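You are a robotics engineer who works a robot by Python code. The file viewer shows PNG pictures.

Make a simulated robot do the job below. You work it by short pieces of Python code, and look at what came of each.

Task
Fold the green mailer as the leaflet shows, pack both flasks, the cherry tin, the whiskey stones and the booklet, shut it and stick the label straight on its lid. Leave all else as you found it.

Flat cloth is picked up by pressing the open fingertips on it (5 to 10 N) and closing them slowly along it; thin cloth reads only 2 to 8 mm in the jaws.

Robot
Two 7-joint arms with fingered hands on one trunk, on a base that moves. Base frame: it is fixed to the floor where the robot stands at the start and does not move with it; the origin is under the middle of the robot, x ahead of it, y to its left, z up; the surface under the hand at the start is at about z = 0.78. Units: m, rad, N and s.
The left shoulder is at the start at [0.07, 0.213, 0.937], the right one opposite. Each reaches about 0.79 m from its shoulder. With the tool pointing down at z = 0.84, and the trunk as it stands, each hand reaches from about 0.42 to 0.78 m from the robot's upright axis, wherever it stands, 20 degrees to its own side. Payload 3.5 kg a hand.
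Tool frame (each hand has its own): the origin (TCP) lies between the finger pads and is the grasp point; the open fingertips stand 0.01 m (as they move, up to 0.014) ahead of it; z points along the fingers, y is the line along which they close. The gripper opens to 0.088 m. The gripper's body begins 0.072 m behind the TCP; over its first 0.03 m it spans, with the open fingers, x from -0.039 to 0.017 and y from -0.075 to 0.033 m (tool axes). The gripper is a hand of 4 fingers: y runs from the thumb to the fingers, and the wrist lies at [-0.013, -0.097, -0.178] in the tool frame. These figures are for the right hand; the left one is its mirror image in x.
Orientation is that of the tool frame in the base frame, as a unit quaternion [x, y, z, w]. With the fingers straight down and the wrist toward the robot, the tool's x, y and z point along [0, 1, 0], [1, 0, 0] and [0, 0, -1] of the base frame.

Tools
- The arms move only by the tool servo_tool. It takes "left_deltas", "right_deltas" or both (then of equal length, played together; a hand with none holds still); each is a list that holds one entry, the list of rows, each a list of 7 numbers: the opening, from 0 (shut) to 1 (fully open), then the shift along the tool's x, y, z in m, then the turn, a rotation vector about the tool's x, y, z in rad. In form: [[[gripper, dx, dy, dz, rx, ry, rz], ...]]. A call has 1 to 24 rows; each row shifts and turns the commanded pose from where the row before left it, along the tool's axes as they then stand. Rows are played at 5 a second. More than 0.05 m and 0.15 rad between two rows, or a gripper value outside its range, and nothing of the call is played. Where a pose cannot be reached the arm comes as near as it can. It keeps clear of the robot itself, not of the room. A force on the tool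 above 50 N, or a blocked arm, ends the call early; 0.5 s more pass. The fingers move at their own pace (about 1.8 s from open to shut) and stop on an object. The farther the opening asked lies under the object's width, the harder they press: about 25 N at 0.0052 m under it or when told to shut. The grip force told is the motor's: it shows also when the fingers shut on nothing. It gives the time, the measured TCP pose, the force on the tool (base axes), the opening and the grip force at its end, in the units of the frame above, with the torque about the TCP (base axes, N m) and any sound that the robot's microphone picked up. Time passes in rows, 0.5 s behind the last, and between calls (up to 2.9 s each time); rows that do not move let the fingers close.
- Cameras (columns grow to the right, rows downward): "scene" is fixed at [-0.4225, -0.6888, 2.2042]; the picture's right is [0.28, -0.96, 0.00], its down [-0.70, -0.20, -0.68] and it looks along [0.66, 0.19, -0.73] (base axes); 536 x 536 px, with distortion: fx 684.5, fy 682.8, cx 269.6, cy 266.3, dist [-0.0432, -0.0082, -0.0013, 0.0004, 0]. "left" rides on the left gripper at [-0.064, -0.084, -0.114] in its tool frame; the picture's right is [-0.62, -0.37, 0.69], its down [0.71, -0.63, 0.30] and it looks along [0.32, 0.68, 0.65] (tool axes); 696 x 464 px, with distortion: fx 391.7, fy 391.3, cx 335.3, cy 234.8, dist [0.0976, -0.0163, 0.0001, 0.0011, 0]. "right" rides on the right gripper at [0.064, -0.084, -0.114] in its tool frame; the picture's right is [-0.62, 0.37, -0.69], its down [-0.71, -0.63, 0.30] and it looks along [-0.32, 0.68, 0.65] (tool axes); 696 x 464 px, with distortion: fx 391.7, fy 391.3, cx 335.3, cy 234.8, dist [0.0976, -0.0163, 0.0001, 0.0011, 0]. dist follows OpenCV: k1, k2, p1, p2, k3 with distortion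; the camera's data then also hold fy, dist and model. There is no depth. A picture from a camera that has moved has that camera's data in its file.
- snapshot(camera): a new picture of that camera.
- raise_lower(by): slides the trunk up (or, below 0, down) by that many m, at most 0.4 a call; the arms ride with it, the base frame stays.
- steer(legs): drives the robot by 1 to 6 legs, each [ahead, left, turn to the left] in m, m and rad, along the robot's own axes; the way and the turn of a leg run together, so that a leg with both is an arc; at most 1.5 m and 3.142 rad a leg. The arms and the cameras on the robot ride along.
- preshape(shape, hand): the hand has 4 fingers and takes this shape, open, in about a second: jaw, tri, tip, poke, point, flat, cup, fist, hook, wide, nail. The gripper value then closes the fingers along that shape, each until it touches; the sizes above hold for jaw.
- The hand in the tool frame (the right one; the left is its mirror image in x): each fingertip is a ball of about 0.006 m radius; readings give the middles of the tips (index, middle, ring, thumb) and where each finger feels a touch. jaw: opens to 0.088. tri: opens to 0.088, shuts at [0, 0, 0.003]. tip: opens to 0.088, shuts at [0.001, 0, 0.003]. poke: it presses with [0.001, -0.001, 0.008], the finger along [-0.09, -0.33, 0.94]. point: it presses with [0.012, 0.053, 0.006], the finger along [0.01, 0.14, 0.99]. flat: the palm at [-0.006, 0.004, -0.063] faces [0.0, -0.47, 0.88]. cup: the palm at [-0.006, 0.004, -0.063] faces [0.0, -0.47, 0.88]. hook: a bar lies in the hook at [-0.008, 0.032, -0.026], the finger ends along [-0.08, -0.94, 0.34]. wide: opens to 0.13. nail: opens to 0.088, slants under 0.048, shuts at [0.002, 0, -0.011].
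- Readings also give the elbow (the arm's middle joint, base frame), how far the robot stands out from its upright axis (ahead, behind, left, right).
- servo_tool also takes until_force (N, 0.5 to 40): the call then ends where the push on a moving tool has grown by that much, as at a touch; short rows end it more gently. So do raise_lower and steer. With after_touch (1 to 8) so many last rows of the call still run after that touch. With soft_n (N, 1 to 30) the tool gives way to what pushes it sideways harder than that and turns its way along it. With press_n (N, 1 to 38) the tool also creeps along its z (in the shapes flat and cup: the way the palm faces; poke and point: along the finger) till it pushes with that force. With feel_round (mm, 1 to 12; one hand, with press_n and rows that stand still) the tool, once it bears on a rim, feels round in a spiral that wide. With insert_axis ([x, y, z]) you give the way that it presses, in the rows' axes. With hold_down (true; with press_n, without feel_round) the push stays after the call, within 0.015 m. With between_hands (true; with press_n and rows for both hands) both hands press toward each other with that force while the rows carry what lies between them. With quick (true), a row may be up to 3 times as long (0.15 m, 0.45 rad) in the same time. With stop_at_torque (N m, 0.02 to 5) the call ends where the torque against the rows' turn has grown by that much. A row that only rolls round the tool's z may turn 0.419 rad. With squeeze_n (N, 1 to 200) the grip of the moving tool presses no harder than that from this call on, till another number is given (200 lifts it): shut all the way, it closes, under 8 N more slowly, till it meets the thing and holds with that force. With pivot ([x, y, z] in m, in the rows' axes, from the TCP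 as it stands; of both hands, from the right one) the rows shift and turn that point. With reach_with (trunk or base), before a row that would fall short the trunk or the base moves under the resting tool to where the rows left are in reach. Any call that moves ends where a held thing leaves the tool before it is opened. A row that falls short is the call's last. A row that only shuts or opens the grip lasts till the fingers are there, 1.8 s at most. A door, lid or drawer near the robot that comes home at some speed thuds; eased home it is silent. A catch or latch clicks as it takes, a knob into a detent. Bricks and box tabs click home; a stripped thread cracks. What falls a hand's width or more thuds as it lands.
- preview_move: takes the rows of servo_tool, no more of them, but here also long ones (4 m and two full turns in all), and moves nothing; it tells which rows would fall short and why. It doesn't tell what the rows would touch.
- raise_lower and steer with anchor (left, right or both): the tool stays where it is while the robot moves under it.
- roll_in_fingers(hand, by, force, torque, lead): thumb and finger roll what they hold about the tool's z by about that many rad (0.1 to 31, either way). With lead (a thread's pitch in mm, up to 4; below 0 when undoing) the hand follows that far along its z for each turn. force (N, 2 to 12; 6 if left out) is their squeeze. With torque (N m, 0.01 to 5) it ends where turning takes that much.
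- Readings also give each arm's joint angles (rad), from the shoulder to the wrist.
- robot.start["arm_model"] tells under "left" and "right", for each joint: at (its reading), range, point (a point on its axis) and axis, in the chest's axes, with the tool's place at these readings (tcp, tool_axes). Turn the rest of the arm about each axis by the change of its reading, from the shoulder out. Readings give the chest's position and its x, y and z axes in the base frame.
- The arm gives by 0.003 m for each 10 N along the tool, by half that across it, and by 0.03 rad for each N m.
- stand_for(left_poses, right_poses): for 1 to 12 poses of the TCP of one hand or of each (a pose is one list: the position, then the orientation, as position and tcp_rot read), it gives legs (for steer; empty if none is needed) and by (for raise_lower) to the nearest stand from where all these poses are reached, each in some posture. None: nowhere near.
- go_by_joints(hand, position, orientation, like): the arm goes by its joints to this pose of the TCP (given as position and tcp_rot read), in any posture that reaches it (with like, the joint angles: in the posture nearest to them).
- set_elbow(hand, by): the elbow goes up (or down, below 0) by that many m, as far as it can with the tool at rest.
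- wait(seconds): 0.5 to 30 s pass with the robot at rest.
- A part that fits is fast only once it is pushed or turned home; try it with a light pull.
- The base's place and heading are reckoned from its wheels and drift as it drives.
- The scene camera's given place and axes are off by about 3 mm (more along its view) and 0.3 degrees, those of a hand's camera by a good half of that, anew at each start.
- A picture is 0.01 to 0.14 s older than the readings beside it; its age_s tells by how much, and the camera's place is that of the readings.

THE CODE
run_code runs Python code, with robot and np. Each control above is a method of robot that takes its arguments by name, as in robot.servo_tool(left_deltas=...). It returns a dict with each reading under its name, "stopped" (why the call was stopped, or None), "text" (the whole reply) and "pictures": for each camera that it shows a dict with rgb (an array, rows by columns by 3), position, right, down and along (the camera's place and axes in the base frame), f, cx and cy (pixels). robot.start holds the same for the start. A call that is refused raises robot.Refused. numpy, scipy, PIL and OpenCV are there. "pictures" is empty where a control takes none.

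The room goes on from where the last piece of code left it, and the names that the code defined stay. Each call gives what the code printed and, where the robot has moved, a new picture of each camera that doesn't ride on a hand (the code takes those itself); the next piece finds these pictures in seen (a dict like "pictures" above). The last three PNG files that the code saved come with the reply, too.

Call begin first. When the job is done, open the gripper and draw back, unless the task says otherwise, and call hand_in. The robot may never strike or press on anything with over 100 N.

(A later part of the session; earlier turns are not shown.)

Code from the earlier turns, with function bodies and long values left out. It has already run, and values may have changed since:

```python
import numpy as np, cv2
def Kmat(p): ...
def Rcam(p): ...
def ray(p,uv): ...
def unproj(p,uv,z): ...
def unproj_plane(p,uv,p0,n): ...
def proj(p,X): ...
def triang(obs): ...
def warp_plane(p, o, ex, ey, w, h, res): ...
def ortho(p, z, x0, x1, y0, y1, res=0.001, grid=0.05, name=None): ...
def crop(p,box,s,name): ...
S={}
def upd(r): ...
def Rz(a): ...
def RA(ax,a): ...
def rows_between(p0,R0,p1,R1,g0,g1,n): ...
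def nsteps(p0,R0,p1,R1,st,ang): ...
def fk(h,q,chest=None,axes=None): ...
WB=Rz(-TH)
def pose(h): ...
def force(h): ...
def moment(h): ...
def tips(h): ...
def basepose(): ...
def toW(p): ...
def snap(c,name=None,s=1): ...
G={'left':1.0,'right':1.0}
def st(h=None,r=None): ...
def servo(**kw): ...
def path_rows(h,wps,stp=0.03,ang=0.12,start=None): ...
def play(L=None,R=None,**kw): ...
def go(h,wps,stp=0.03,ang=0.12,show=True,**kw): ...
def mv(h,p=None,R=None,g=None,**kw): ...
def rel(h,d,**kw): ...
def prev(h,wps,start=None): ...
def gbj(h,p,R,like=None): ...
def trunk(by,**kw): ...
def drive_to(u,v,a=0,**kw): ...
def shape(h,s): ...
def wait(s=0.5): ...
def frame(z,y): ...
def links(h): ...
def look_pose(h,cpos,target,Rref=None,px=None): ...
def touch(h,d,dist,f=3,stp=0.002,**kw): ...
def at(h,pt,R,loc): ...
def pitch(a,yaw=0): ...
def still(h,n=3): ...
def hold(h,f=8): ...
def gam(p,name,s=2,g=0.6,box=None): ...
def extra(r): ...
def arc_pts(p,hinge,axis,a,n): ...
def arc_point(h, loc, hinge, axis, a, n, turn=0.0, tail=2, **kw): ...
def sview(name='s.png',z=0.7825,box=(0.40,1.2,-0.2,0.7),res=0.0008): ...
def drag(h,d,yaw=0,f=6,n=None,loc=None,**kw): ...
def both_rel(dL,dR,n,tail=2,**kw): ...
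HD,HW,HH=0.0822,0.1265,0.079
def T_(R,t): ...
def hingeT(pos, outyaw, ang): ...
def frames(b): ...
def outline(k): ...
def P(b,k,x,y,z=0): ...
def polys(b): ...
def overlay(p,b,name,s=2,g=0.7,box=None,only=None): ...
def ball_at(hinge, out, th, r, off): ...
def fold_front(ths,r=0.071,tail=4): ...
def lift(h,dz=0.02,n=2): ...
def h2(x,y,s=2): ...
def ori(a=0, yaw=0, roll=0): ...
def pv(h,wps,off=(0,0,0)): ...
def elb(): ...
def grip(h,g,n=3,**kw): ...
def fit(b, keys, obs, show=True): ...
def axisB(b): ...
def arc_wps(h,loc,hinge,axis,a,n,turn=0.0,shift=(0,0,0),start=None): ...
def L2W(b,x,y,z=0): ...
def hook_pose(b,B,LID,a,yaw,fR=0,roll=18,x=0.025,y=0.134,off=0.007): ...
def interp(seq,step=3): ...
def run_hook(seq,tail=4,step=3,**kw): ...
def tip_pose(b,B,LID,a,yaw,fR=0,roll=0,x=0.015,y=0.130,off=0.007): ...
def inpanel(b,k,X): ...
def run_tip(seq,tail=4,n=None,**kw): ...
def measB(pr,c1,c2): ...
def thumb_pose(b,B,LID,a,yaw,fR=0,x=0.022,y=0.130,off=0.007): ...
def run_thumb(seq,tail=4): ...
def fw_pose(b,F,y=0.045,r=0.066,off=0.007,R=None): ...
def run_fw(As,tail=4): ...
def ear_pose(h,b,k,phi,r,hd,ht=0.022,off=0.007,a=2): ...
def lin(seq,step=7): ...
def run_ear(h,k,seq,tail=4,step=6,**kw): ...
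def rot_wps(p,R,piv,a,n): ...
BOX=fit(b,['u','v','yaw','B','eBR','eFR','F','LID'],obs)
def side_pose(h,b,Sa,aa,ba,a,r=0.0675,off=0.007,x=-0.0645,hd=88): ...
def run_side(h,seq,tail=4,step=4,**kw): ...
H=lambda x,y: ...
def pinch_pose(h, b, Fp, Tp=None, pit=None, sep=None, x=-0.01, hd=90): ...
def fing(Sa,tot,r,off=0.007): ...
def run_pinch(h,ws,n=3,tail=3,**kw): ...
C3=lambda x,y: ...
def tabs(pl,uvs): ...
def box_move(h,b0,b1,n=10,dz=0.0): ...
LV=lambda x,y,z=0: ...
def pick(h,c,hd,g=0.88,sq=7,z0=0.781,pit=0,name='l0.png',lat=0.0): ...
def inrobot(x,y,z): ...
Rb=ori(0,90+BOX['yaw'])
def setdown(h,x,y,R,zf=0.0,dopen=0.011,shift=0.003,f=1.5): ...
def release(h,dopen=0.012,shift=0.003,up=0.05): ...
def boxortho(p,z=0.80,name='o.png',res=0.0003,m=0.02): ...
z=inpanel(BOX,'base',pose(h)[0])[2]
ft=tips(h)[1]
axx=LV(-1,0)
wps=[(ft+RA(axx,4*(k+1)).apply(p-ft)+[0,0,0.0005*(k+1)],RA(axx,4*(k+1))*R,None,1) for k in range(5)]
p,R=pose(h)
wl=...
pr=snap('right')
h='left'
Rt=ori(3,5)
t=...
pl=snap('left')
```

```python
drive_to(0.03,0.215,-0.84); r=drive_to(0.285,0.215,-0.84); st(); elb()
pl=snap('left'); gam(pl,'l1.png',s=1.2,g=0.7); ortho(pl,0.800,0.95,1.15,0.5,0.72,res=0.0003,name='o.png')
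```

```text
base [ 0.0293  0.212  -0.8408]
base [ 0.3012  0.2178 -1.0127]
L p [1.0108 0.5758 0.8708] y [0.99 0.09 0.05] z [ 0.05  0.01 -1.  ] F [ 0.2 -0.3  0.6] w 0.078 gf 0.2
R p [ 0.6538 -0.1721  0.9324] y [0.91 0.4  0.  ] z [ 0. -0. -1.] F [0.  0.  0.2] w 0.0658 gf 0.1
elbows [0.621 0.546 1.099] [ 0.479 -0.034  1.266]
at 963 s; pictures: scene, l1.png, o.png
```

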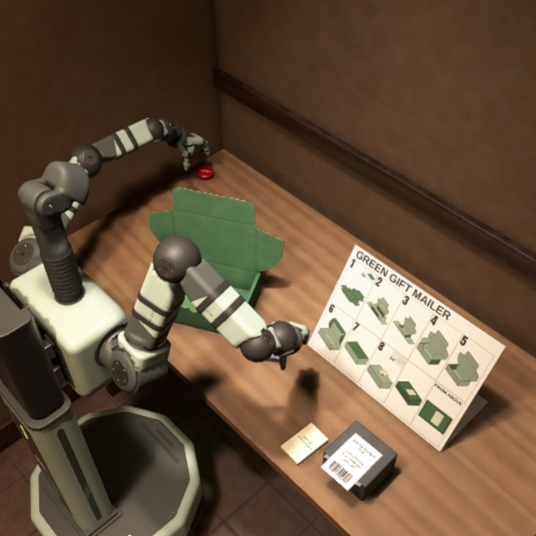

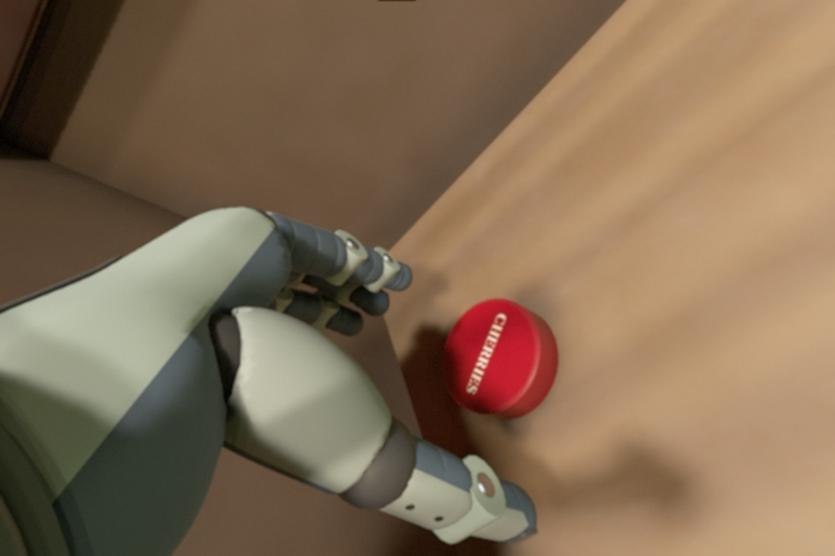

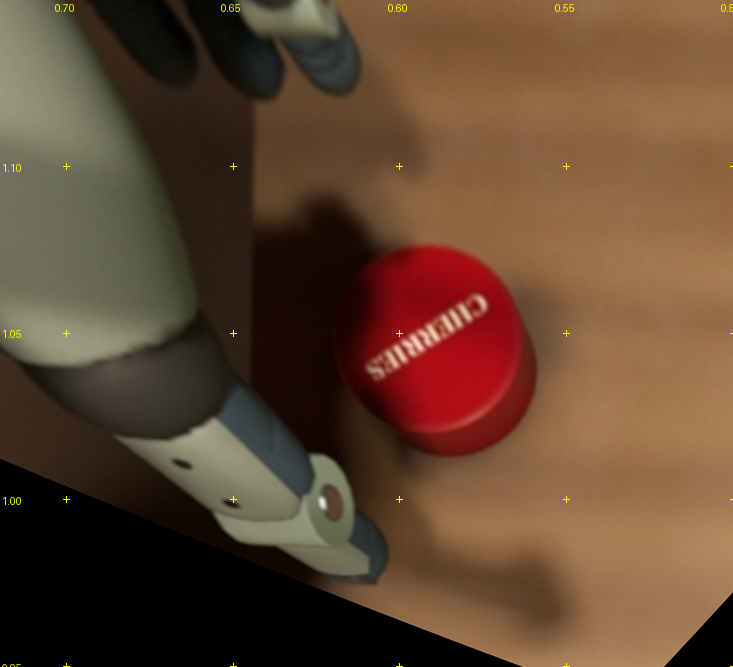

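```python
shape(h,'tri'); print(S['left_fingertips'])
ft=np.array(S['left_fingertips']); lat=-(ft[0,0]+ft[1,0])/4-ft[3,0]/2; print(lat)
Rt=ori(0,3); t=pv(h,[(np.array([1.05,0.5925,0.82]),Rt),(np.array([1.05,0.5925,0.787]),Rt)]); print(t)
if not t.startswith('every'): drive_to(0.325,0.218,-1.0)
pick(h,(1.0498,0.5925),3,g=0.9,lat=lat); elb()
rel(h,[0,-0.005,0.02],stp=0.005); wait(1.0); st(h)
pl=snap('left'); gam(pl,'l1.png',s=1.2,g=0.7)
```

```text
[[-0.0069, 0.0488, 0.0027], [0.007, 0.0501, 0.0036], [0.0206, -0.0061, -0.0455], [-0.0002, -0.0498, 0.0012]]
7.499999999999994e-05
left hand would fall short: row 1, 2 (row 1: the arm is stretched; short by 0.017 m and 0.017 rad; no clear posture reaches the last pose from here; it does with the base 0.1 m ahead and 0.0 to the left; it does with the tool turn
base [ 0.3191  0.2139 -0.8408]
  STOPPED: stopped in row 11 (left hand): the force on the tool changed by as much as was asked; the commanded pose now lies on the
   L touch M[1.096 0.606 0.78 ]
L p [1.0494 0.592  0.7898] y [1.   0.06 0.  ] z [ 0.  0. -1.] F [0.3 0.2 0.9] w 0.0803 gf 0.0
[[1.096  0.5874 0.786 ]
 [1.0951 0.6015 0.7861]
 [1.0422 0.6128 0.8358]
 [1.0038 0.5903 0.7872]]
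   L mF [ 0.11 -0.11  0.41] | L touch I[1.077 0.588 0.785] M[1.076 0.6   0.786] T[1.021 0.59  0.787] | R mF [ 0.1   0.04 -0.11]
L p [1.0492 0.5925 0.7896] y [1.   0.06 0.  ] z [ 0.  0. -1.] F [ 0.1 -0.4  0. ] w 0.0519 gf 6.9
[[1.0813 0.5867 0.7867]
 [1.0794 0.6014 0.786 ]
 [1.042  0.6125 0.8405]
 [1.0163 0.591  0.7865]]
elbows [0.675 0.529 1.03 ] [ 0.498 -0.033  1.263]
   L touch I[1.078 0.581 0.806] M[1.077 0.595 0.807] T[1.021 0.585 0.806]
L p [1.05   0.5867 0.8098] y [1.   0.06 0.  ] z [ 0.  0. -1.] F [-0.2 -0.3 -0.3] w 0.0513 gf 7.3
   L mF [ 0.2  -0.17 -0.58] | L touch I[1.078 0.583 0.806] M[1.077 0.595 0.807] T[1.021 0.585 0.806] | R mF [ 0.3  -0.04 -0.24]
L p [1.0501 0.5868 0.8095] y [1.   0.06 0.  ] z [ 0.  0. -1.] F [-0.2 -0.9 -0.1] w 0.0513 gf 7.4
at 976 s; pictures: scene, l0.png, l1.png
```

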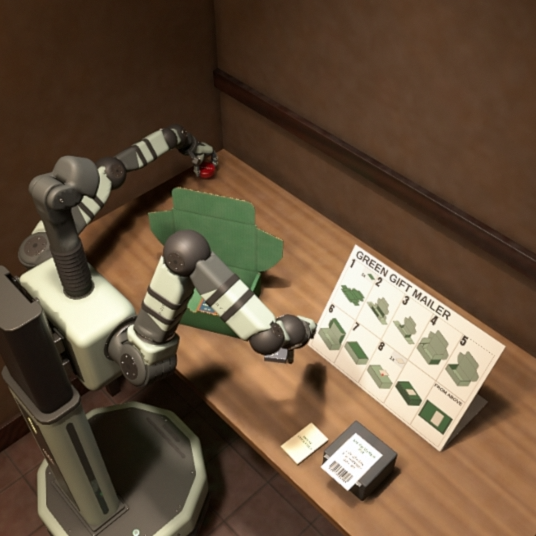

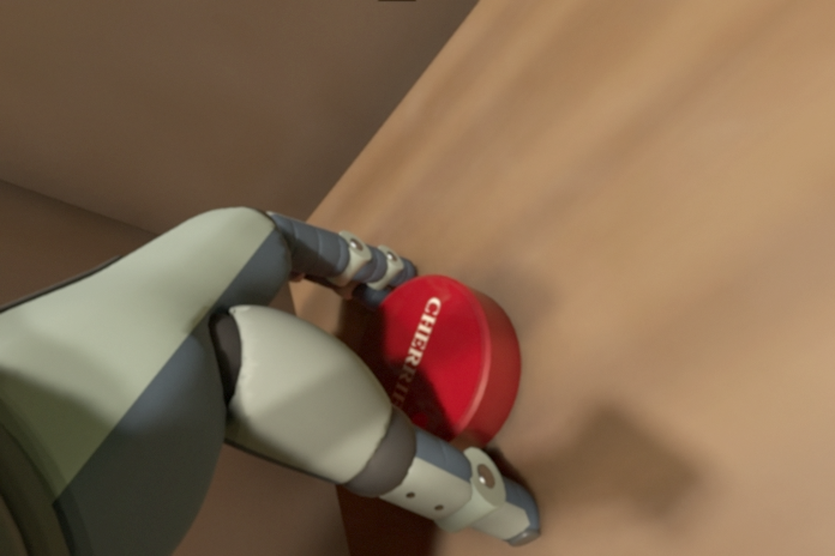

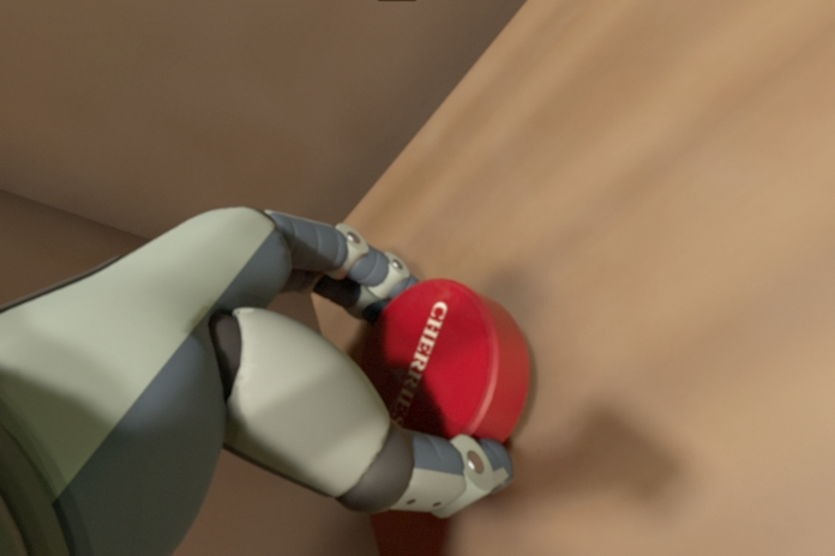

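```python
r=drive_to(0.03,0.17,-0.84); assert not r['stopped']; st(h); elb()
r=mv(h,[0.60,0.50,0.815],ori(0,0),stp=0.015); assert not r['stopped']; elb()
r=drive_to(0.04,0.09,-0.84); assert not r['stopped']; st(h); elb()
Rl=ori(0,-90+BOX['yaw'])
wl=[(np.array([0.555,0.37,0.85]),ori(0,-15)),(np.array([0.55,0.32,0.89]),ori(0,-35)),(L2W(BOX,-0.015,0.065,0.108),Rl),(L2W(BOX,0.026,0.062,0.095),Rl),(L2W(BOX,0.028,0.062,0.01),Rl)]
print(pv(h,wl))
pl=snap('left'); overlay(pl,BOX,'l1.png',s=1.3)
```

```text
L touch I[0.788 0.537 0.806] M[0.786 0.55  0.807] T[0.731 0.54  0.806]
base [ 0.0313  0.1706 -1.1273]
L p [0.7601 0.5413 0.8102] y [ 1.    0.06 -0.  ] z [-0. -0. -1.] F [ 0.1 -0.4 -0.1] w 0.0513 gf 6.8
elbows [0.381 0.483 1.043] [ 0.208 -0.077  1.267]
   L touch I[0.626 0.494 0.81 ] M[0.625 0.506 0.811] T[0.57  0.501 0.811]
L p [0.5984 0.5002 0.8139] y [ 1.  0. -0.] z [-0.    0.01 -1.  ] F [-0.1  0.   0.2] w 0.0511 gf 7.2
elbows [0.261 0.603 1.122] [ 0.208 -0.075  1.268]
   L touch I[0.633 0.415 0.811] M[0.632 0.427 0.812] T[0.576 0.422 0.812]
base [ 0.0421  0.0942 -1.471 ]
L p [0.605  0.4209 0.8151] y [ 1.  0. -0.] z [-0.    0.01 -1.  ] F [-0.5  0.7 -0.8] w 0.0524 gf 7.0
elbows [0.27  0.52  1.122] [ 0.218 -0.155  1.266]
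every row is in reach
at 983 s; pictures: scene, l1.png
```

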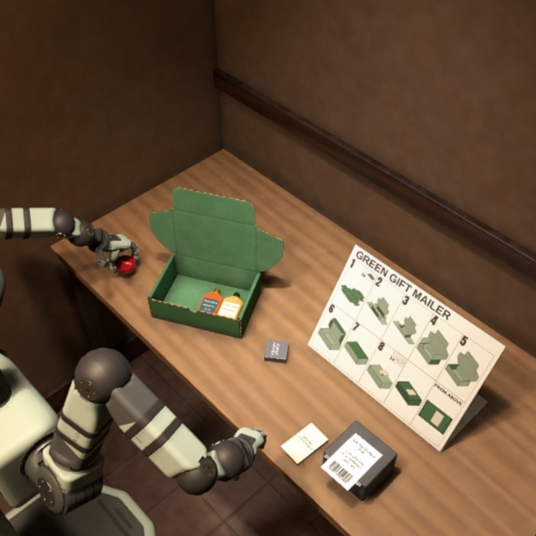

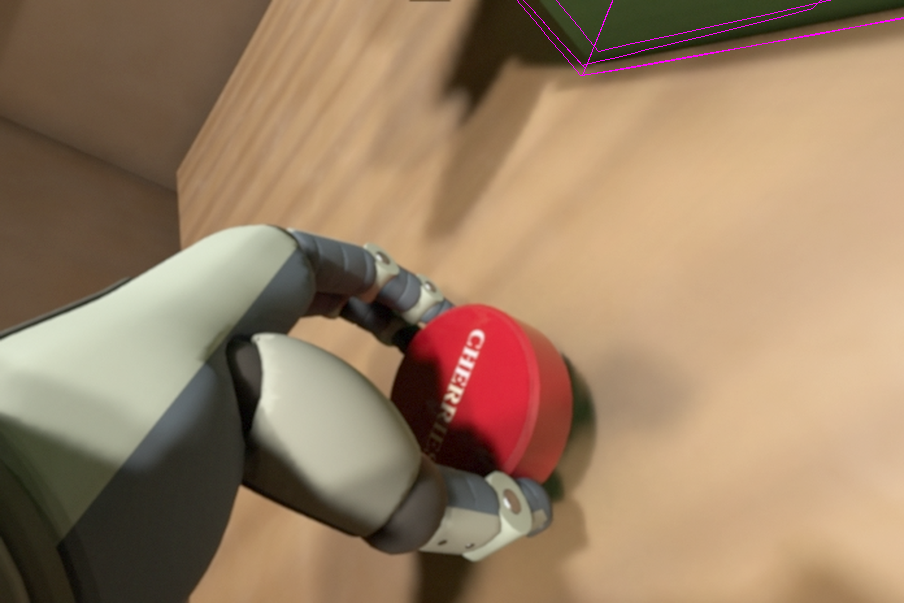

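```python
r=go(h,wl[:3],stp=0.015,ang=0.08); assert not r['stopped']; elb()
pl=snap('left'); overlay(pl,BOX,'l1.png',s=1.5)
```

```text
L touch I[0.649 0.198 0.883] M[0.659 0.204 0.883] T[0.626 0.25  0.882]
L p [0.6407 0.2251 0.8863] y [ 0.48 -0.88  0.  ] z [ 0.01 -0.   -1.  ] F [0.  1.2 0. ] w 0.0512 gf 7.0
elbows [0.343 0.422 1.144] [ 0.22  -0.159  1.265]
at 988 s; pictures: scene, l1.png
```

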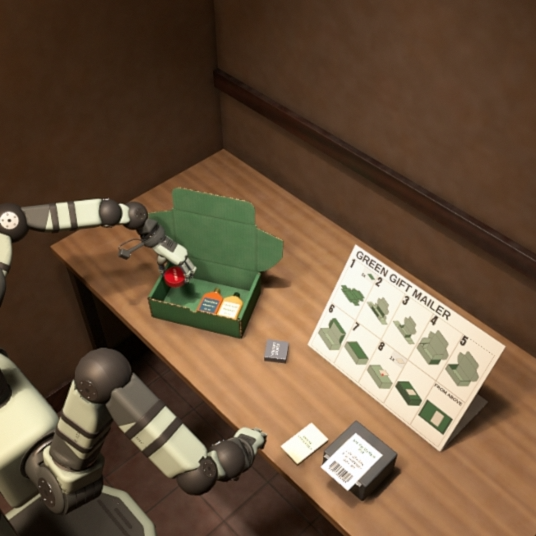

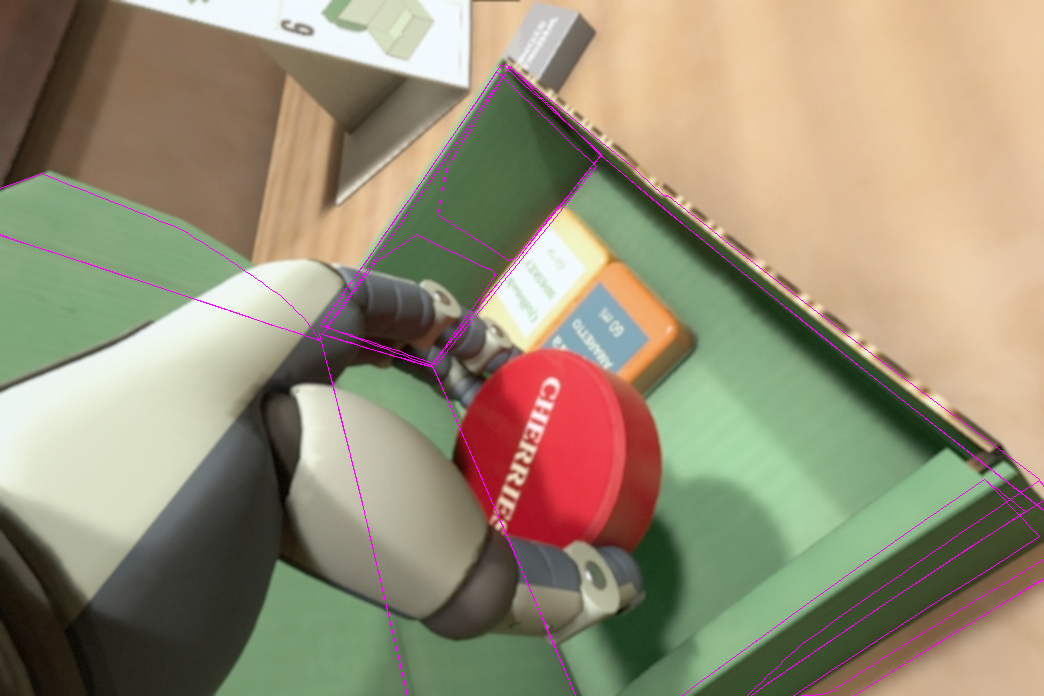

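```python
obs=[(pl,'F',(HH,-0.1235),H(997,449)),(pl,'F',(HH,0.1235),H(510,60)),(pl,'bL',(0,0.079),H(948,449)),(pl,'fR',(0.07,0.129),H(48,172)),(pl,'bL',((0,0.079),(0,-0.079)),H(620,692))]
b1=fit(BOX,['u','v','yaw'],obs); BOX.update(b1)
Rl=ori(0,-90+BOX['yaw'])
r=go(h,[(L2W(BOX,0.026,0.062,0.095),Rl)],stp=0.012); r=mv(h,L2W(BOX,0.028,0.062,0.045),Rl,stp=0.008,until_force=2)
pl=snap('left'); overlay(pl,BOX,'l0.png',s=1.3); print([np.round(inpanel(BOX,'base',t),3) for t in tips(h)]); print([np.round(inpanel(BOX,'base',t),3) for t in links(h)[-3:]])
assert not r['stopped']
r=setdown(h,0.028,0.062,Rl)
z=inpanel(BOX,'base',pose(h)[0])[2]; print(z)
pl=snap('left'); overlay(pl,BOX,'l1.png',s=1.3)
```

```text
{'u': 0.688, 'v': 0.1688, 'yaw': 28.3987} res [ 0.1 -0.7 -5.7 -1.1  0.   0.8 -3.1 -4.3  2.2]
   L touch I[0.688 0.207 0.875] M[0.698 0.215 0.877] T[0.667 0.26  0.878]
L p [0.6804 0.2352 0.8802] y [ 0.48 -0.88 -0.  ] z [-0.01  0.   -1.  ] F [-0.  -0.9 -0.7] w 0.0528 gf 7.4
   L touch I[0.692 0.209 0.82 ] M[0.702 0.216 0.821] T[0.671 0.262 0.822]
L p [0.6843 0.2366 0.8246] y [ 0.48 -0.88 -0.  ] z [-0.01  0.   -1.  ] F [ 0.3  0.2 -0.3] w 0.0512 gf 7.0
[array([0.022, 0.03 , 0.04 ]), array([0.036, 0.031, 0.039]), array([0.051, 0.066, 0.098]), array([0.029, 0.095, 0.04 ])]
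[array([-0.008,  0.199,  0.258]), array([0.041, 0.16 , 0.222]), array([0.041, 0.127, 0.178])]
   L touch I[0.693 0.211 0.801] M[0.703 0.216 0.802] T[0.671 0.263 0.802]
L p [0.6852 0.2375 0.8043] y [ 0.48 -0.88  0.  ] z [ 0. -0. -1.] F [ 0.4  0.3 -0.3] w 0.0513 gf 6.7
   L touch I[0.689 0.208 0.797] M[0.7   0.215 0.798] T[0.668 0.263 0.797]
  STOPPED: stopped in row 11 (left hand): the force on the tool changed by as much as was asked; the commanded pose now lies on the
   L touch I[0.693 0.208 0.79 ] M[0.702 0.215 0.789] T[0.671 0.262 0.79 ]
L p [0.6842 0.2359 0.7929] y [ 0.48 -0.88 -0.  ] z [ 0.  0. -1.] F [0.5 0.1 0.7] w 0.0513 gf 6.2
tips [array([0.022, 0.03 , 0.009]), array([0.036, 0.03 , 0.007]), array([0.05 , 0.065, 0.066]), array([0.028, 0.094, 0.008])]
0.010900000000000243
at 997 s; pictures: scene, l0.png, l1.png
```

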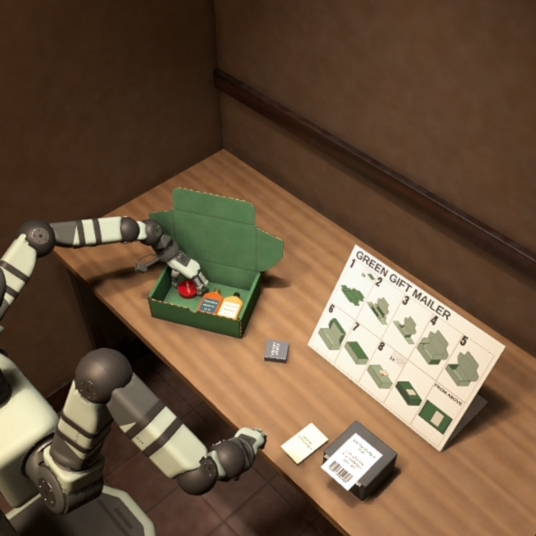

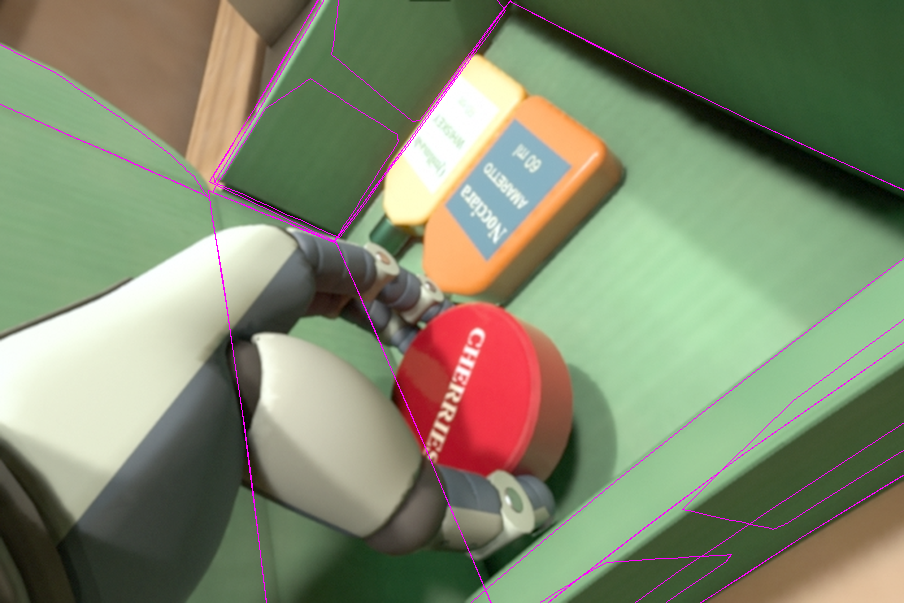

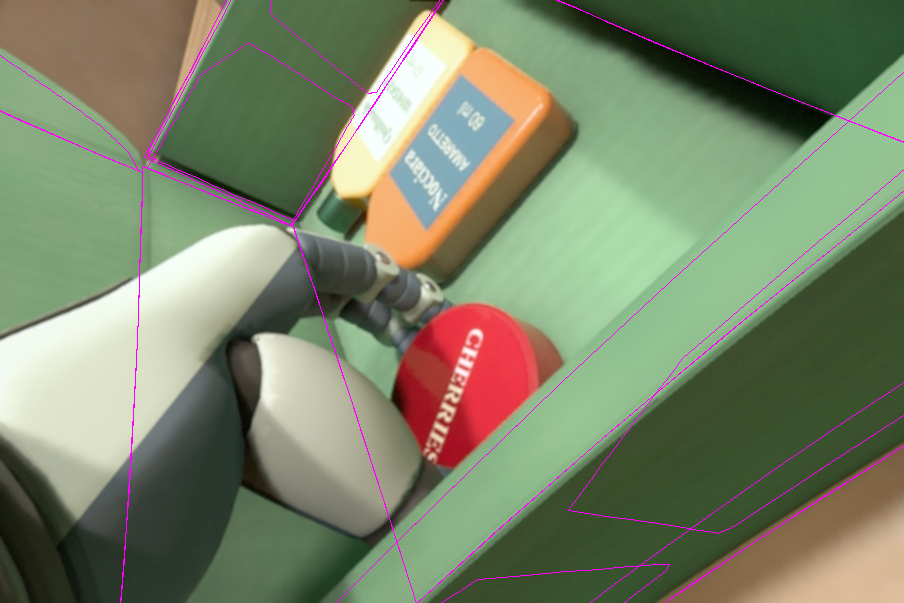

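```python
release(h,dopen=0.012,shift=0.002,up=0.03)
p,R=pose(h)
wl=[(p+LV(-0.03,0,0.08),R),(L2W(BOX,-0.09,-0.05,0.13),ori(0,-58)),(np.array([0.69,-0.07,0.885]),ori(0,-53))]
t=pv(h,wl); print(t)
go(h,wl[:2]); elb(); shape(h,'jaw')
pl=snap('left'); overlay(pl,BOX,'l1.png',s=1.3)
for off in (0,0.04,0.08): print(off,pv(h,[wl[2],(np.array([0.705,-0.08,0.787]),ori(0,-53))],(off,0,0))[:80])
```

```text
L p [0.6841 0.2348 0.7926] y [ 0.48 -0.88 -0.  ] z [ 0.  0. -1.] F [-0.1  0.1  0.2] w 0.0555 gf 0.0
   L mF [0.05 0.17 0.34] | R mF [-0.06  0.01 -0.13]
L p [0.6839 0.2347 0.7928] y [ 0.48 -0.88 -0.  ] z [ 0.  0. -1.] F [-0.5  0.5  0.2] w 0.0637 gf 0.0
L p [0.6835 0.234  0.8233] y [ 0.48 -0.88 -0.  ] z [ 0.  0. -1.] F [-0.8 -1.  -0.7] w 0.0637 gf 0.1
left hand would fall short: row 3 (row 3: the arm would meet the robot's body; short by 0.023 m and 0.017 rad; no clear posture reaches the last pose from here; it does with the base 0.1 m ahead and 0.0 to the left; it does with t
L p [0.6332 0.0861 0.9129] y [ 0.53 -0.85  0.  ] z [ 0. -0. -1.] F [ 0.1  0.4 -0.1] w 0.0637 gf 0.2
elbows [0.359 0.338 1.158] [ 0.22  -0.159  1.265]
0 left hand would fall short: row 1, 2 (row 1: the arm would meet the robot's body
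0.04 left hand would fall short: row 2 (row 2: joint 2 at its end (1 is at the should
0.08 every row is in reach
at 1003 s; pictures: scene, l1.png
```

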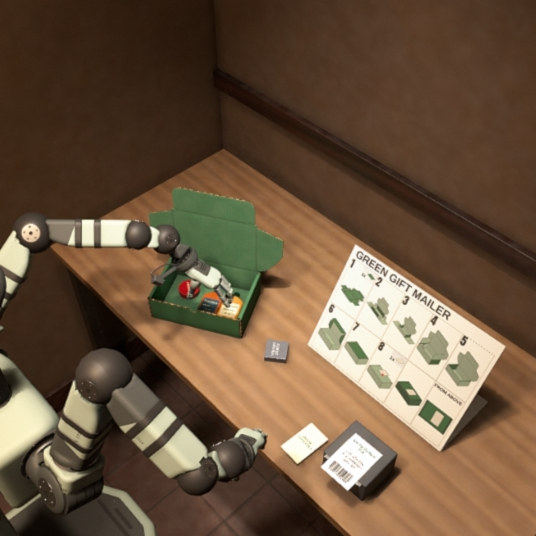

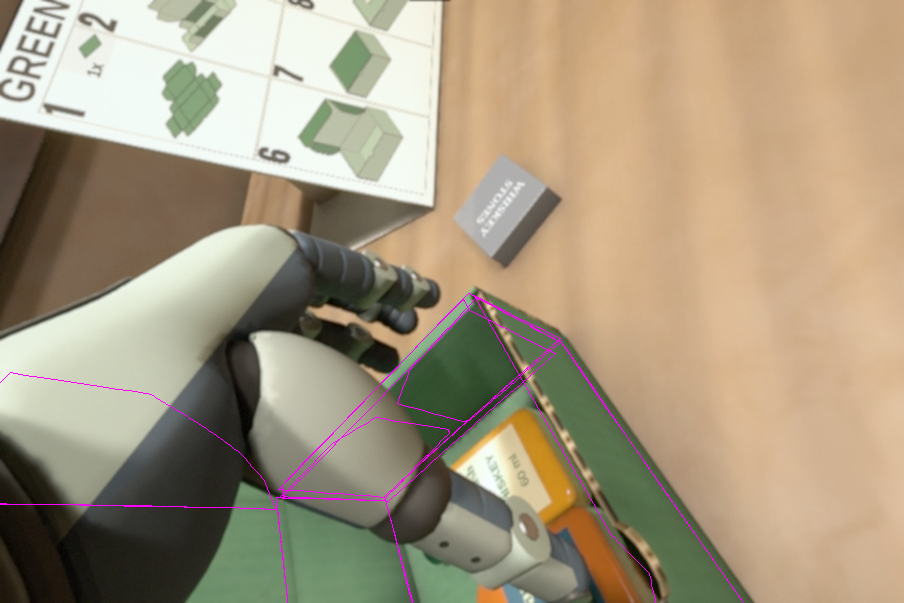

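```python
drive_to(0.08,0.07,-12,anchor='left'); st(); elb()
Rs=ori(0,-53)
t=pv(h,[(np.array([0.69,-0.065,0.87]),Rs),(np.array([0.705,-0.08,0.787]),Rs)]); print(t); assert t.startswith('every')
go(h,[(np.array([0.66,-0.02,0.91]),Rs,0.88),(np.array([0.69,-0.065,0.87]),Rs)]); elb()
pl=snap('left'); gam(pl,'l1.png',s=1.2,g=0.7); ortho(pl,0.799,0.63,0.79,-0.16,0.0,res=0.0003,name='o.png')
```

```text
base [  0.0791   0.0694 -11.8416]
L p [0.6335 0.0852 0.9115] y [ 0.53 -0.85  0.  ] z [-0.   -0.01 -1.  ] F [ 0.1 -0.3 -0.3] w 0.0877 gf 0.1
R p [ 0.3528 -0.3796  0.9324] y [0.97 0.22 0.  ] z [ 0. -0. -1.] F [-0.8 -0.7 -0.2] w 0.0658 gf 0.1
elbows [0.397 0.368 1.177] [ 0.207 -0.21   1.264]
every row is in reach
L p [ 0.6896 -0.0656  0.8718] y [ 0.6 -0.8  0. ] z [-0. -0. -1.] F [ 0.1  0.8 -0.9] w 0.0794 gf 0.1
elbows [0.443 0.216 1.141] [ 0.207 -0.21   1.264]
at 1008 s; pictures: scene, l1.png, o.png
```

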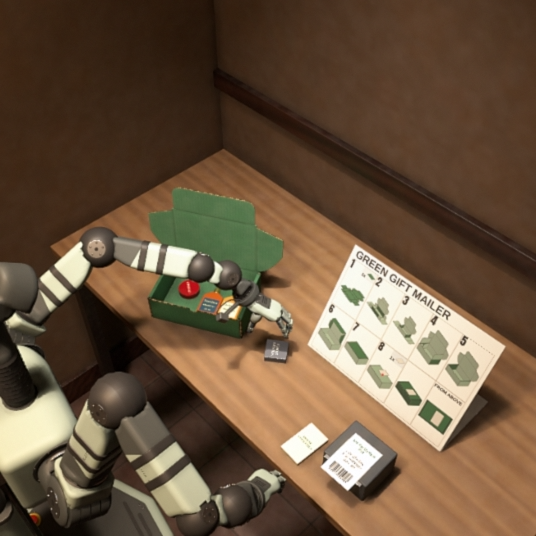

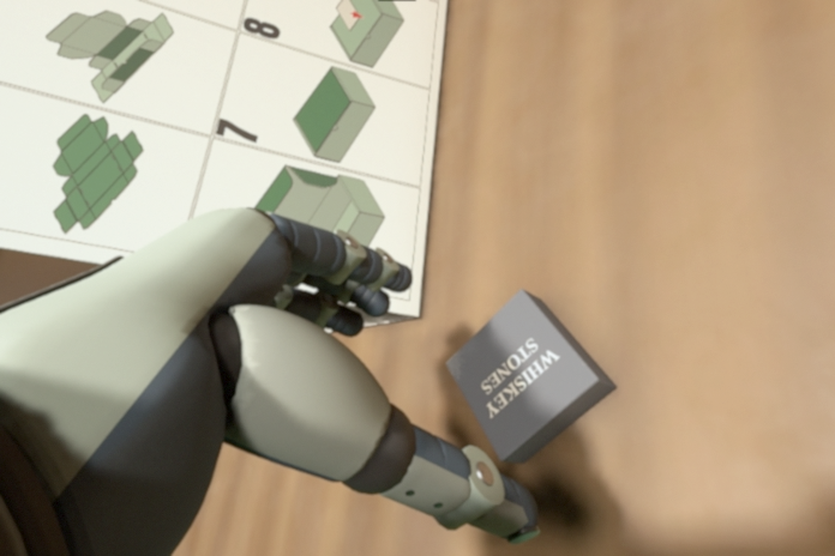

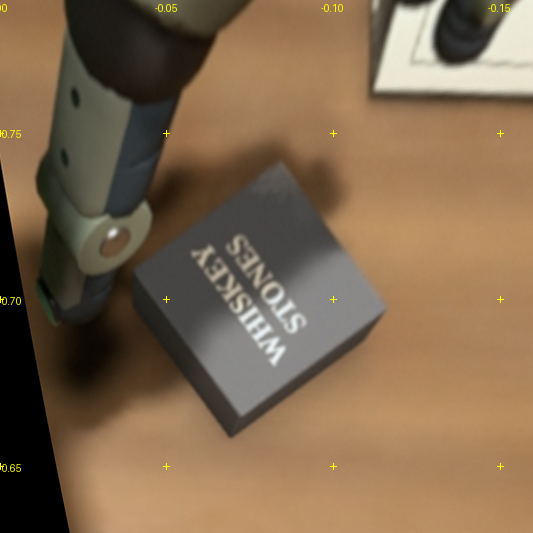

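```python
pick(h,(0.7035,-0.078),-54,g=0.85,lat=-0.003,sq=8)
rel(h,[0,0,0.02],stp=0.005); wait(0.6); assert 0.048<S['left_grip_width']<0.058
wl=[(np.array([0.695,-0.07,0.89]),ori(0,-55)),(L2W(BOX,-0.045,-0.06,0.108),Rl),(L2W(BOX,-0.036,0.06,0.10),Rl)]
t=pv(h,wl+[(L2W(BOX,-0.036,0.062,0.01),Rl)]); assert t.startswith('every'),t
r=go(h,wl,stp=0.015,ang=0.08); assert not r['stopped']; elb()
pl=snap('left'); overlay(pl,BOX,'l1.png',s=1.5)
```

```text
STOPPED: stopped in row 9 (left hand): the force on the tool changed by as much as was asked; the commanded pose now lies on the 
   L touch M[ 0.734 -0.112  0.78 ]
L p [ 0.7011 -0.0802  0.7898] y [ 0.59 -0.81  0.  ] z [ 0. -0. -1.] F [1.  0.1 1. ] w 0.0758 gf 0.1
[[ 0.7224 -0.1178  0.787 ]
 [ 0.7348 -0.1098  0.7861]
 [ 0.7456 -0.1025  0.7897]
 [ 0.6747 -0.0446  0.7866]]
   L mF [ 0.07 -0.08  1.76] | L touch I[ 0.712 -0.106  0.786] M[ 0.723 -0.1    0.783] R[ 0.735 -0.089  0.788] T[ 0.682 -0.058  0.785] | R mF [-0.09  0.07 -0.21]
L p [ 0.6997 -0.0802  0.7883] y [ 0.59 -0.81  0.  ] z [ 0. -0. -1.] F [ 0.3 -0.9  2. ] w 0.0517 gf 8.1
[[ 0.7142 -0.1093  0.7855]
 [ 0.7264 -0.1003  0.7857]
 [ 0.7364 -0.0924  0.7881]
 [ 0.6799 -0.0556  0.7855]]
   L touch I[ 0.713 -0.106  0.809] M[ 0.723 -0.097  0.808] R[ 0.735 -0.089  0.811] T[ 0.683 -0.059  0.81 ]
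L p [ 0.6999 -0.0804  0.8119] y [ 0.59 -0.81 -0.  ] z [-0.  0. -1.] F [-0.6  0.2 -1.9] w 0.0515 gf 7.6
   L mF [ 0.18  0.11 -1.34] | L touch I[ 0.712 -0.106  0.808] M[ 0.724 -0.097  0.807] R[ 0.735 -0.09   0.812] T[ 0.684 -0.058  0.808] | R mF [ 0.2  -0.39 -0.07]
   L touch I[0.693 0.013 0.887] M[0.707 0.021 0.885] R[0.717 0.028 0.889] T[0.67  0.064 0.887]
   L touch I[0.637 0.177 0.876] M[0.649 0.184 0.875] R[0.659 0.191 0.879] T[0.614 0.228 0.876]
L p [0.6278 0.2042 0.8789] y [ 0.47 -0.88  0.  ] z [-0.01 -0.01 -1.  ] F [ 0.4 -0.  -1.1] w 0.0533 gf 7.8
elbows [0.363 0.442 1.159] [ 0.203 -0.21   1.263]
at 1025 s; pictures: scene, l0.png, l1.png
```

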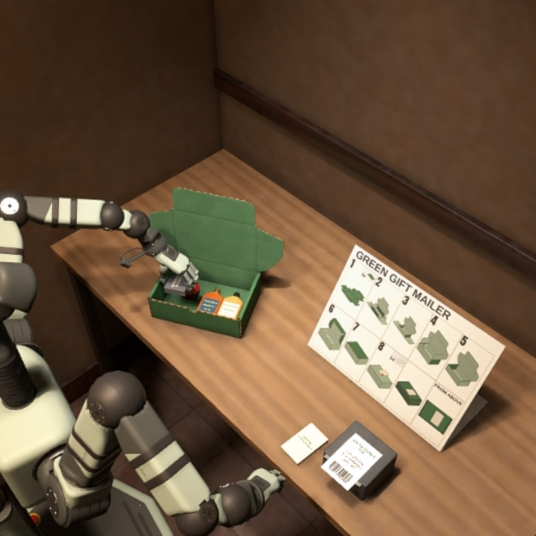

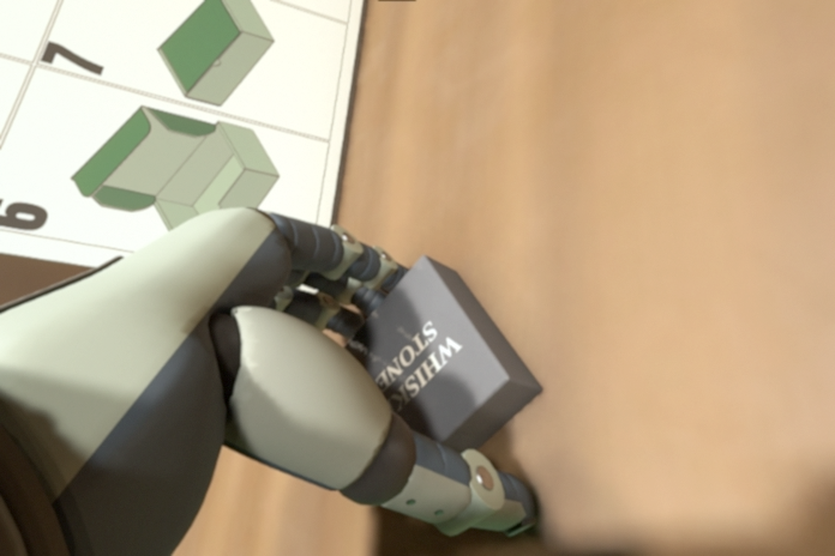

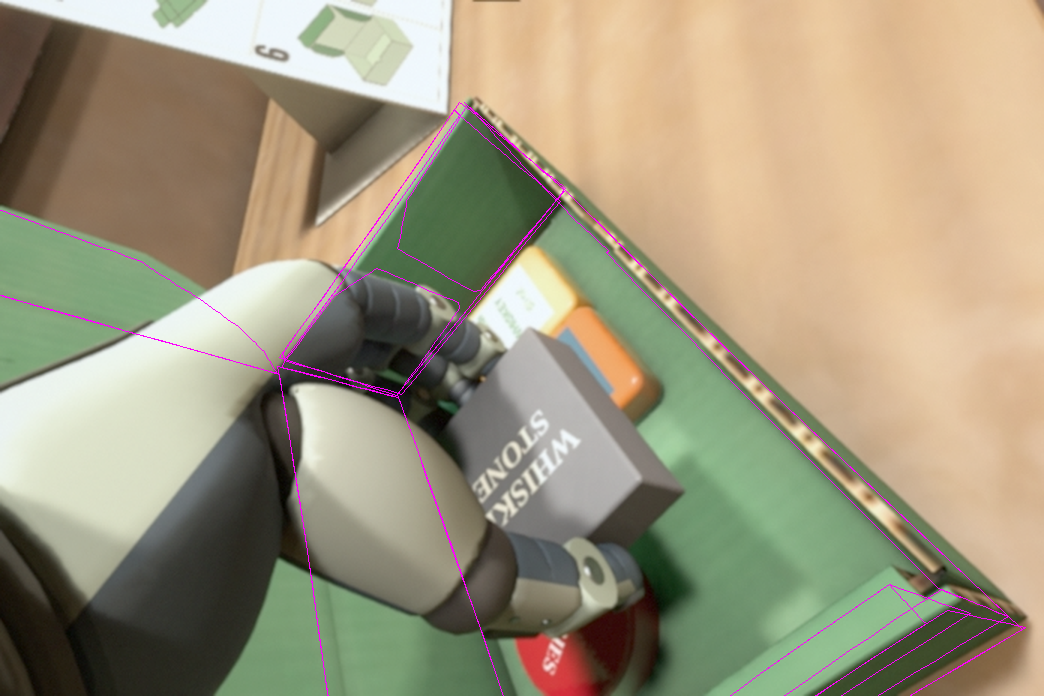

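```python
r=mv(h,L2W(BOX,-0.040,0.061,0.045),Rl,stp=0.008,until_force=2); assert not r['stopped']
r=setdown(h,-0.040,0.061,Rl)
z=inpanel(BOX,'base',pose(h)[0])[2]; print(z); assert z<0.016
p,R=pose(h); mv(h,p+LV(0.011,0,0.002),stp=0.002,until_force=2.5); touch(h,[0,0,-1],0.005,1.5,0.001)
release(h,dopen=0.012,shift=0.001,up=0.04)
p,R=pose(h); go(h,[(p+LV(0,0,0.06),R),(p+LV(-0.04,0.06,0.14),ori(0,-50))]); elb()
pl=snap('left'); overlay(pl,BOX,'l1.png',s=1.3); boxortho(pl,0.801,'a.png')
```

```text
L touch I[0.633 0.176 0.823] M[0.646 0.184 0.824] R[0.658 0.191 0.827] T[0.611 0.228 0.823]
L p [0.6241 0.2035 0.8264] y [ 0.48 -0.88  0.01] z [ 0.01 -0.   -1.  ] F [ 0.1  0.5 -1.5] w 0.0532 gf 7.9
   L touch I[0.635 0.177 0.802] M[0.648 0.184 0.802] R[0.659 0.191 0.805] T[0.613 0.229 0.803]
L p [0.6263 0.2047 0.8054] y [ 0.47 -0.88 -0.  ] z [-0.  0. -1.] F [-0.  -0.6 -1.8] w 0.0532 gf 8.1
   L touch I[0.632 0.176 0.796] M[0.643 0.182 0.796] R[0.656 0.189 0.799] T[0.611 0.228 0.797]
  STOPPED: stopped in row 9 (left hand): the force on the tool changed by as much as was asked; the commanded pose now lies on the 
   L touch I[0.632 0.176 0.791] M[0.644 0.183 0.791] R[0.655 0.191 0.793] T[0.609 0.228 0.791]
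L p [0.6225 0.2029 0.7938] y [ 0.48 -0.88  0.  ] z [ 0. -0. -1.] F [0.5 0.5 0.1] w 0.0527 gf 7.7
tips [array([-0.046,  0.029,  0.008]), array([-0.032,  0.029,  0.009]), array([-0.019,  0.029,  0.011]), array([-0.043,  0.093,  0.009])]
0.011800000000000144
   L touch I[0.641 0.18  0.791] M[0.653 0.187 0.791] R[0.666 0.194 0.793] T[0.619 0.232 0.791]
L p [0.6325 0.2069 0.7944] y [ 0.48 -0.88  0.  ] z [ 0. -0. -1.] F [ 0.1  1.  -2.4] w 0.0524 gf 7.6
  STOPPED: stopped in row 4 (left hand): the force on the tool changed by as much as was asked; the commanded pose now lies on the 
   L touch I[0.639 0.179 0.788] M[0.652 0.187 0.789] R[0.665 0.195 0.791] T[0.619 0.232 0.789]
L p [0.6321 0.2073 0.7925] y [ 0.48 -0.88  0.  ] z [ 0. -0. -1.] F [ 1.1  0.2 -1.7] w 0.0528 gf 8.0
   L touch M[0.668 0.164 0.803]
L p [0.6336 0.2081 0.7935] y [ 0.48 -0.88  0.  ] z [ 0. -0. -1.] F [-0.1  0.8  0.1] w 0.0673 gf 0.0
   L mF [-0.19  0.14 -0.17] | R mF [-0.03 -0.05  0.16]
L p [0.6337 0.2078 0.7936] y [ 0.48 -0.88  0.  ] z [ 0. -0. -1.] F [0.3 0.2 0.1] w 0.0661 gf 0.1
L p [0.6345 0.2091 0.8323] y [ 0.48 -0.88  0.  ] z [ 0. -0. -1.] F [-0.   0.4  0.8] w 0.066 gf 0.0
L p [0.5703 0.2432 0.9742] y [ 0.64 -0.77 -0.  ] z [-0.  0. -1.] F [ 0.4 -0.3  0.6] w 0.066 gf 0.0
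elbows [0.295 0.487 1.163] [ 0.203 -0.21   1.263]
at 1040 s; pictures: scene, l1.png, a.png
```

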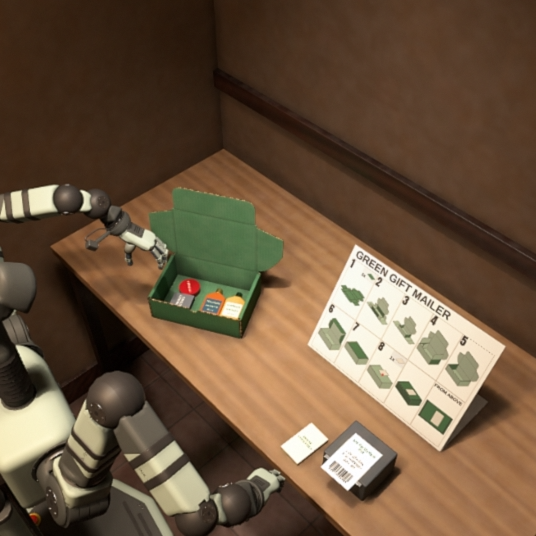

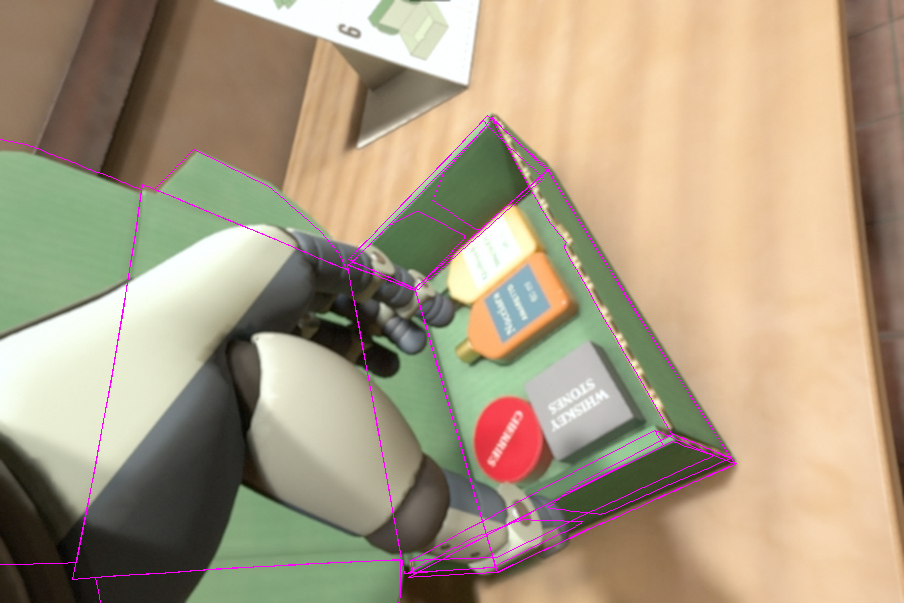

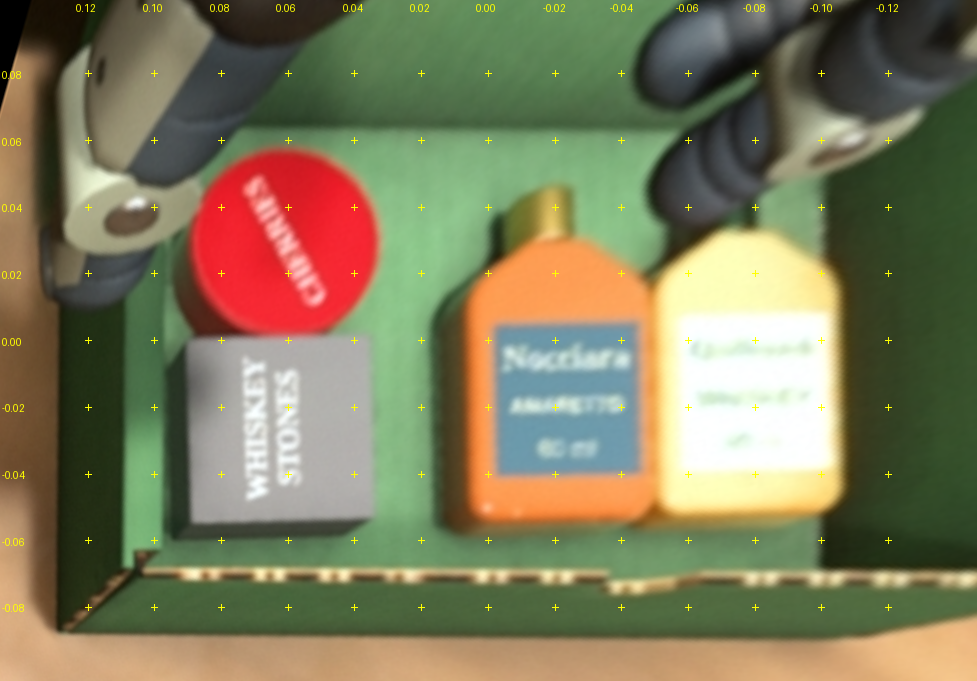

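```python
mv(h,[0.54,0.16,0.98],ori(0,-55))
drive_to(0.08,0.0,-32); st(); elb()
Rk_=ori(0,-88)
t=pv(h,[(np.array([0.57,-0.255,0.88]),Rk_),(np.array([0.576,-0.30,0.787]),Rk_)]); print(t); assert t.startswith('every')
mv(h,[0.575,-0.255,0.87],Rk_,g=0.92); elb()
pl=snap('left'); gam(pl,'l1.png',s=1.5,g=1.2); ortho(pl,0.789,0.49,0.67,-0.41,-0.23,res=0.0003,name='o.png')
```

```text
L p [0.5376 0.159  0.9819] y [ 0.57 -0.82  0.  ] z [ 0. -0. -1.] F [ 0.2 -0.1  0.6] w 0.066 gf 0.1
base [  0.0786   0.0005 -32.3535]
L p [ 0.5425 -0.0742  0.9823] y [ 0.25 -0.97  0.  ] z [ 0. -0. -1.] F [ 0.   0.6 -0.2] w 0.066 gf 0.1
R p [ 0.1805 -0.5143  0.9341] y [ 0.99 -0.13  0.  ] z [ 0.   -0.01 -1.  ] F [-0.  -0.4  1.3] w 0.0658 gf 0.1
elbows [0.45  0.284 1.163] [ 0.102 -0.304  1.265]
every row is in reach
L p [ 0.5741 -0.2566  0.8706] y [ 0.04 -1.   -0.  ] z [-0.  0. -1.] F [-0.1  0.8  0. ] w 0.0796 gf 0.0
elbows [0.508 0.102 1.141] [ 0.107 -0.304  1.264]
at 1045 s; pictures: scene, l1.png, o.png
```

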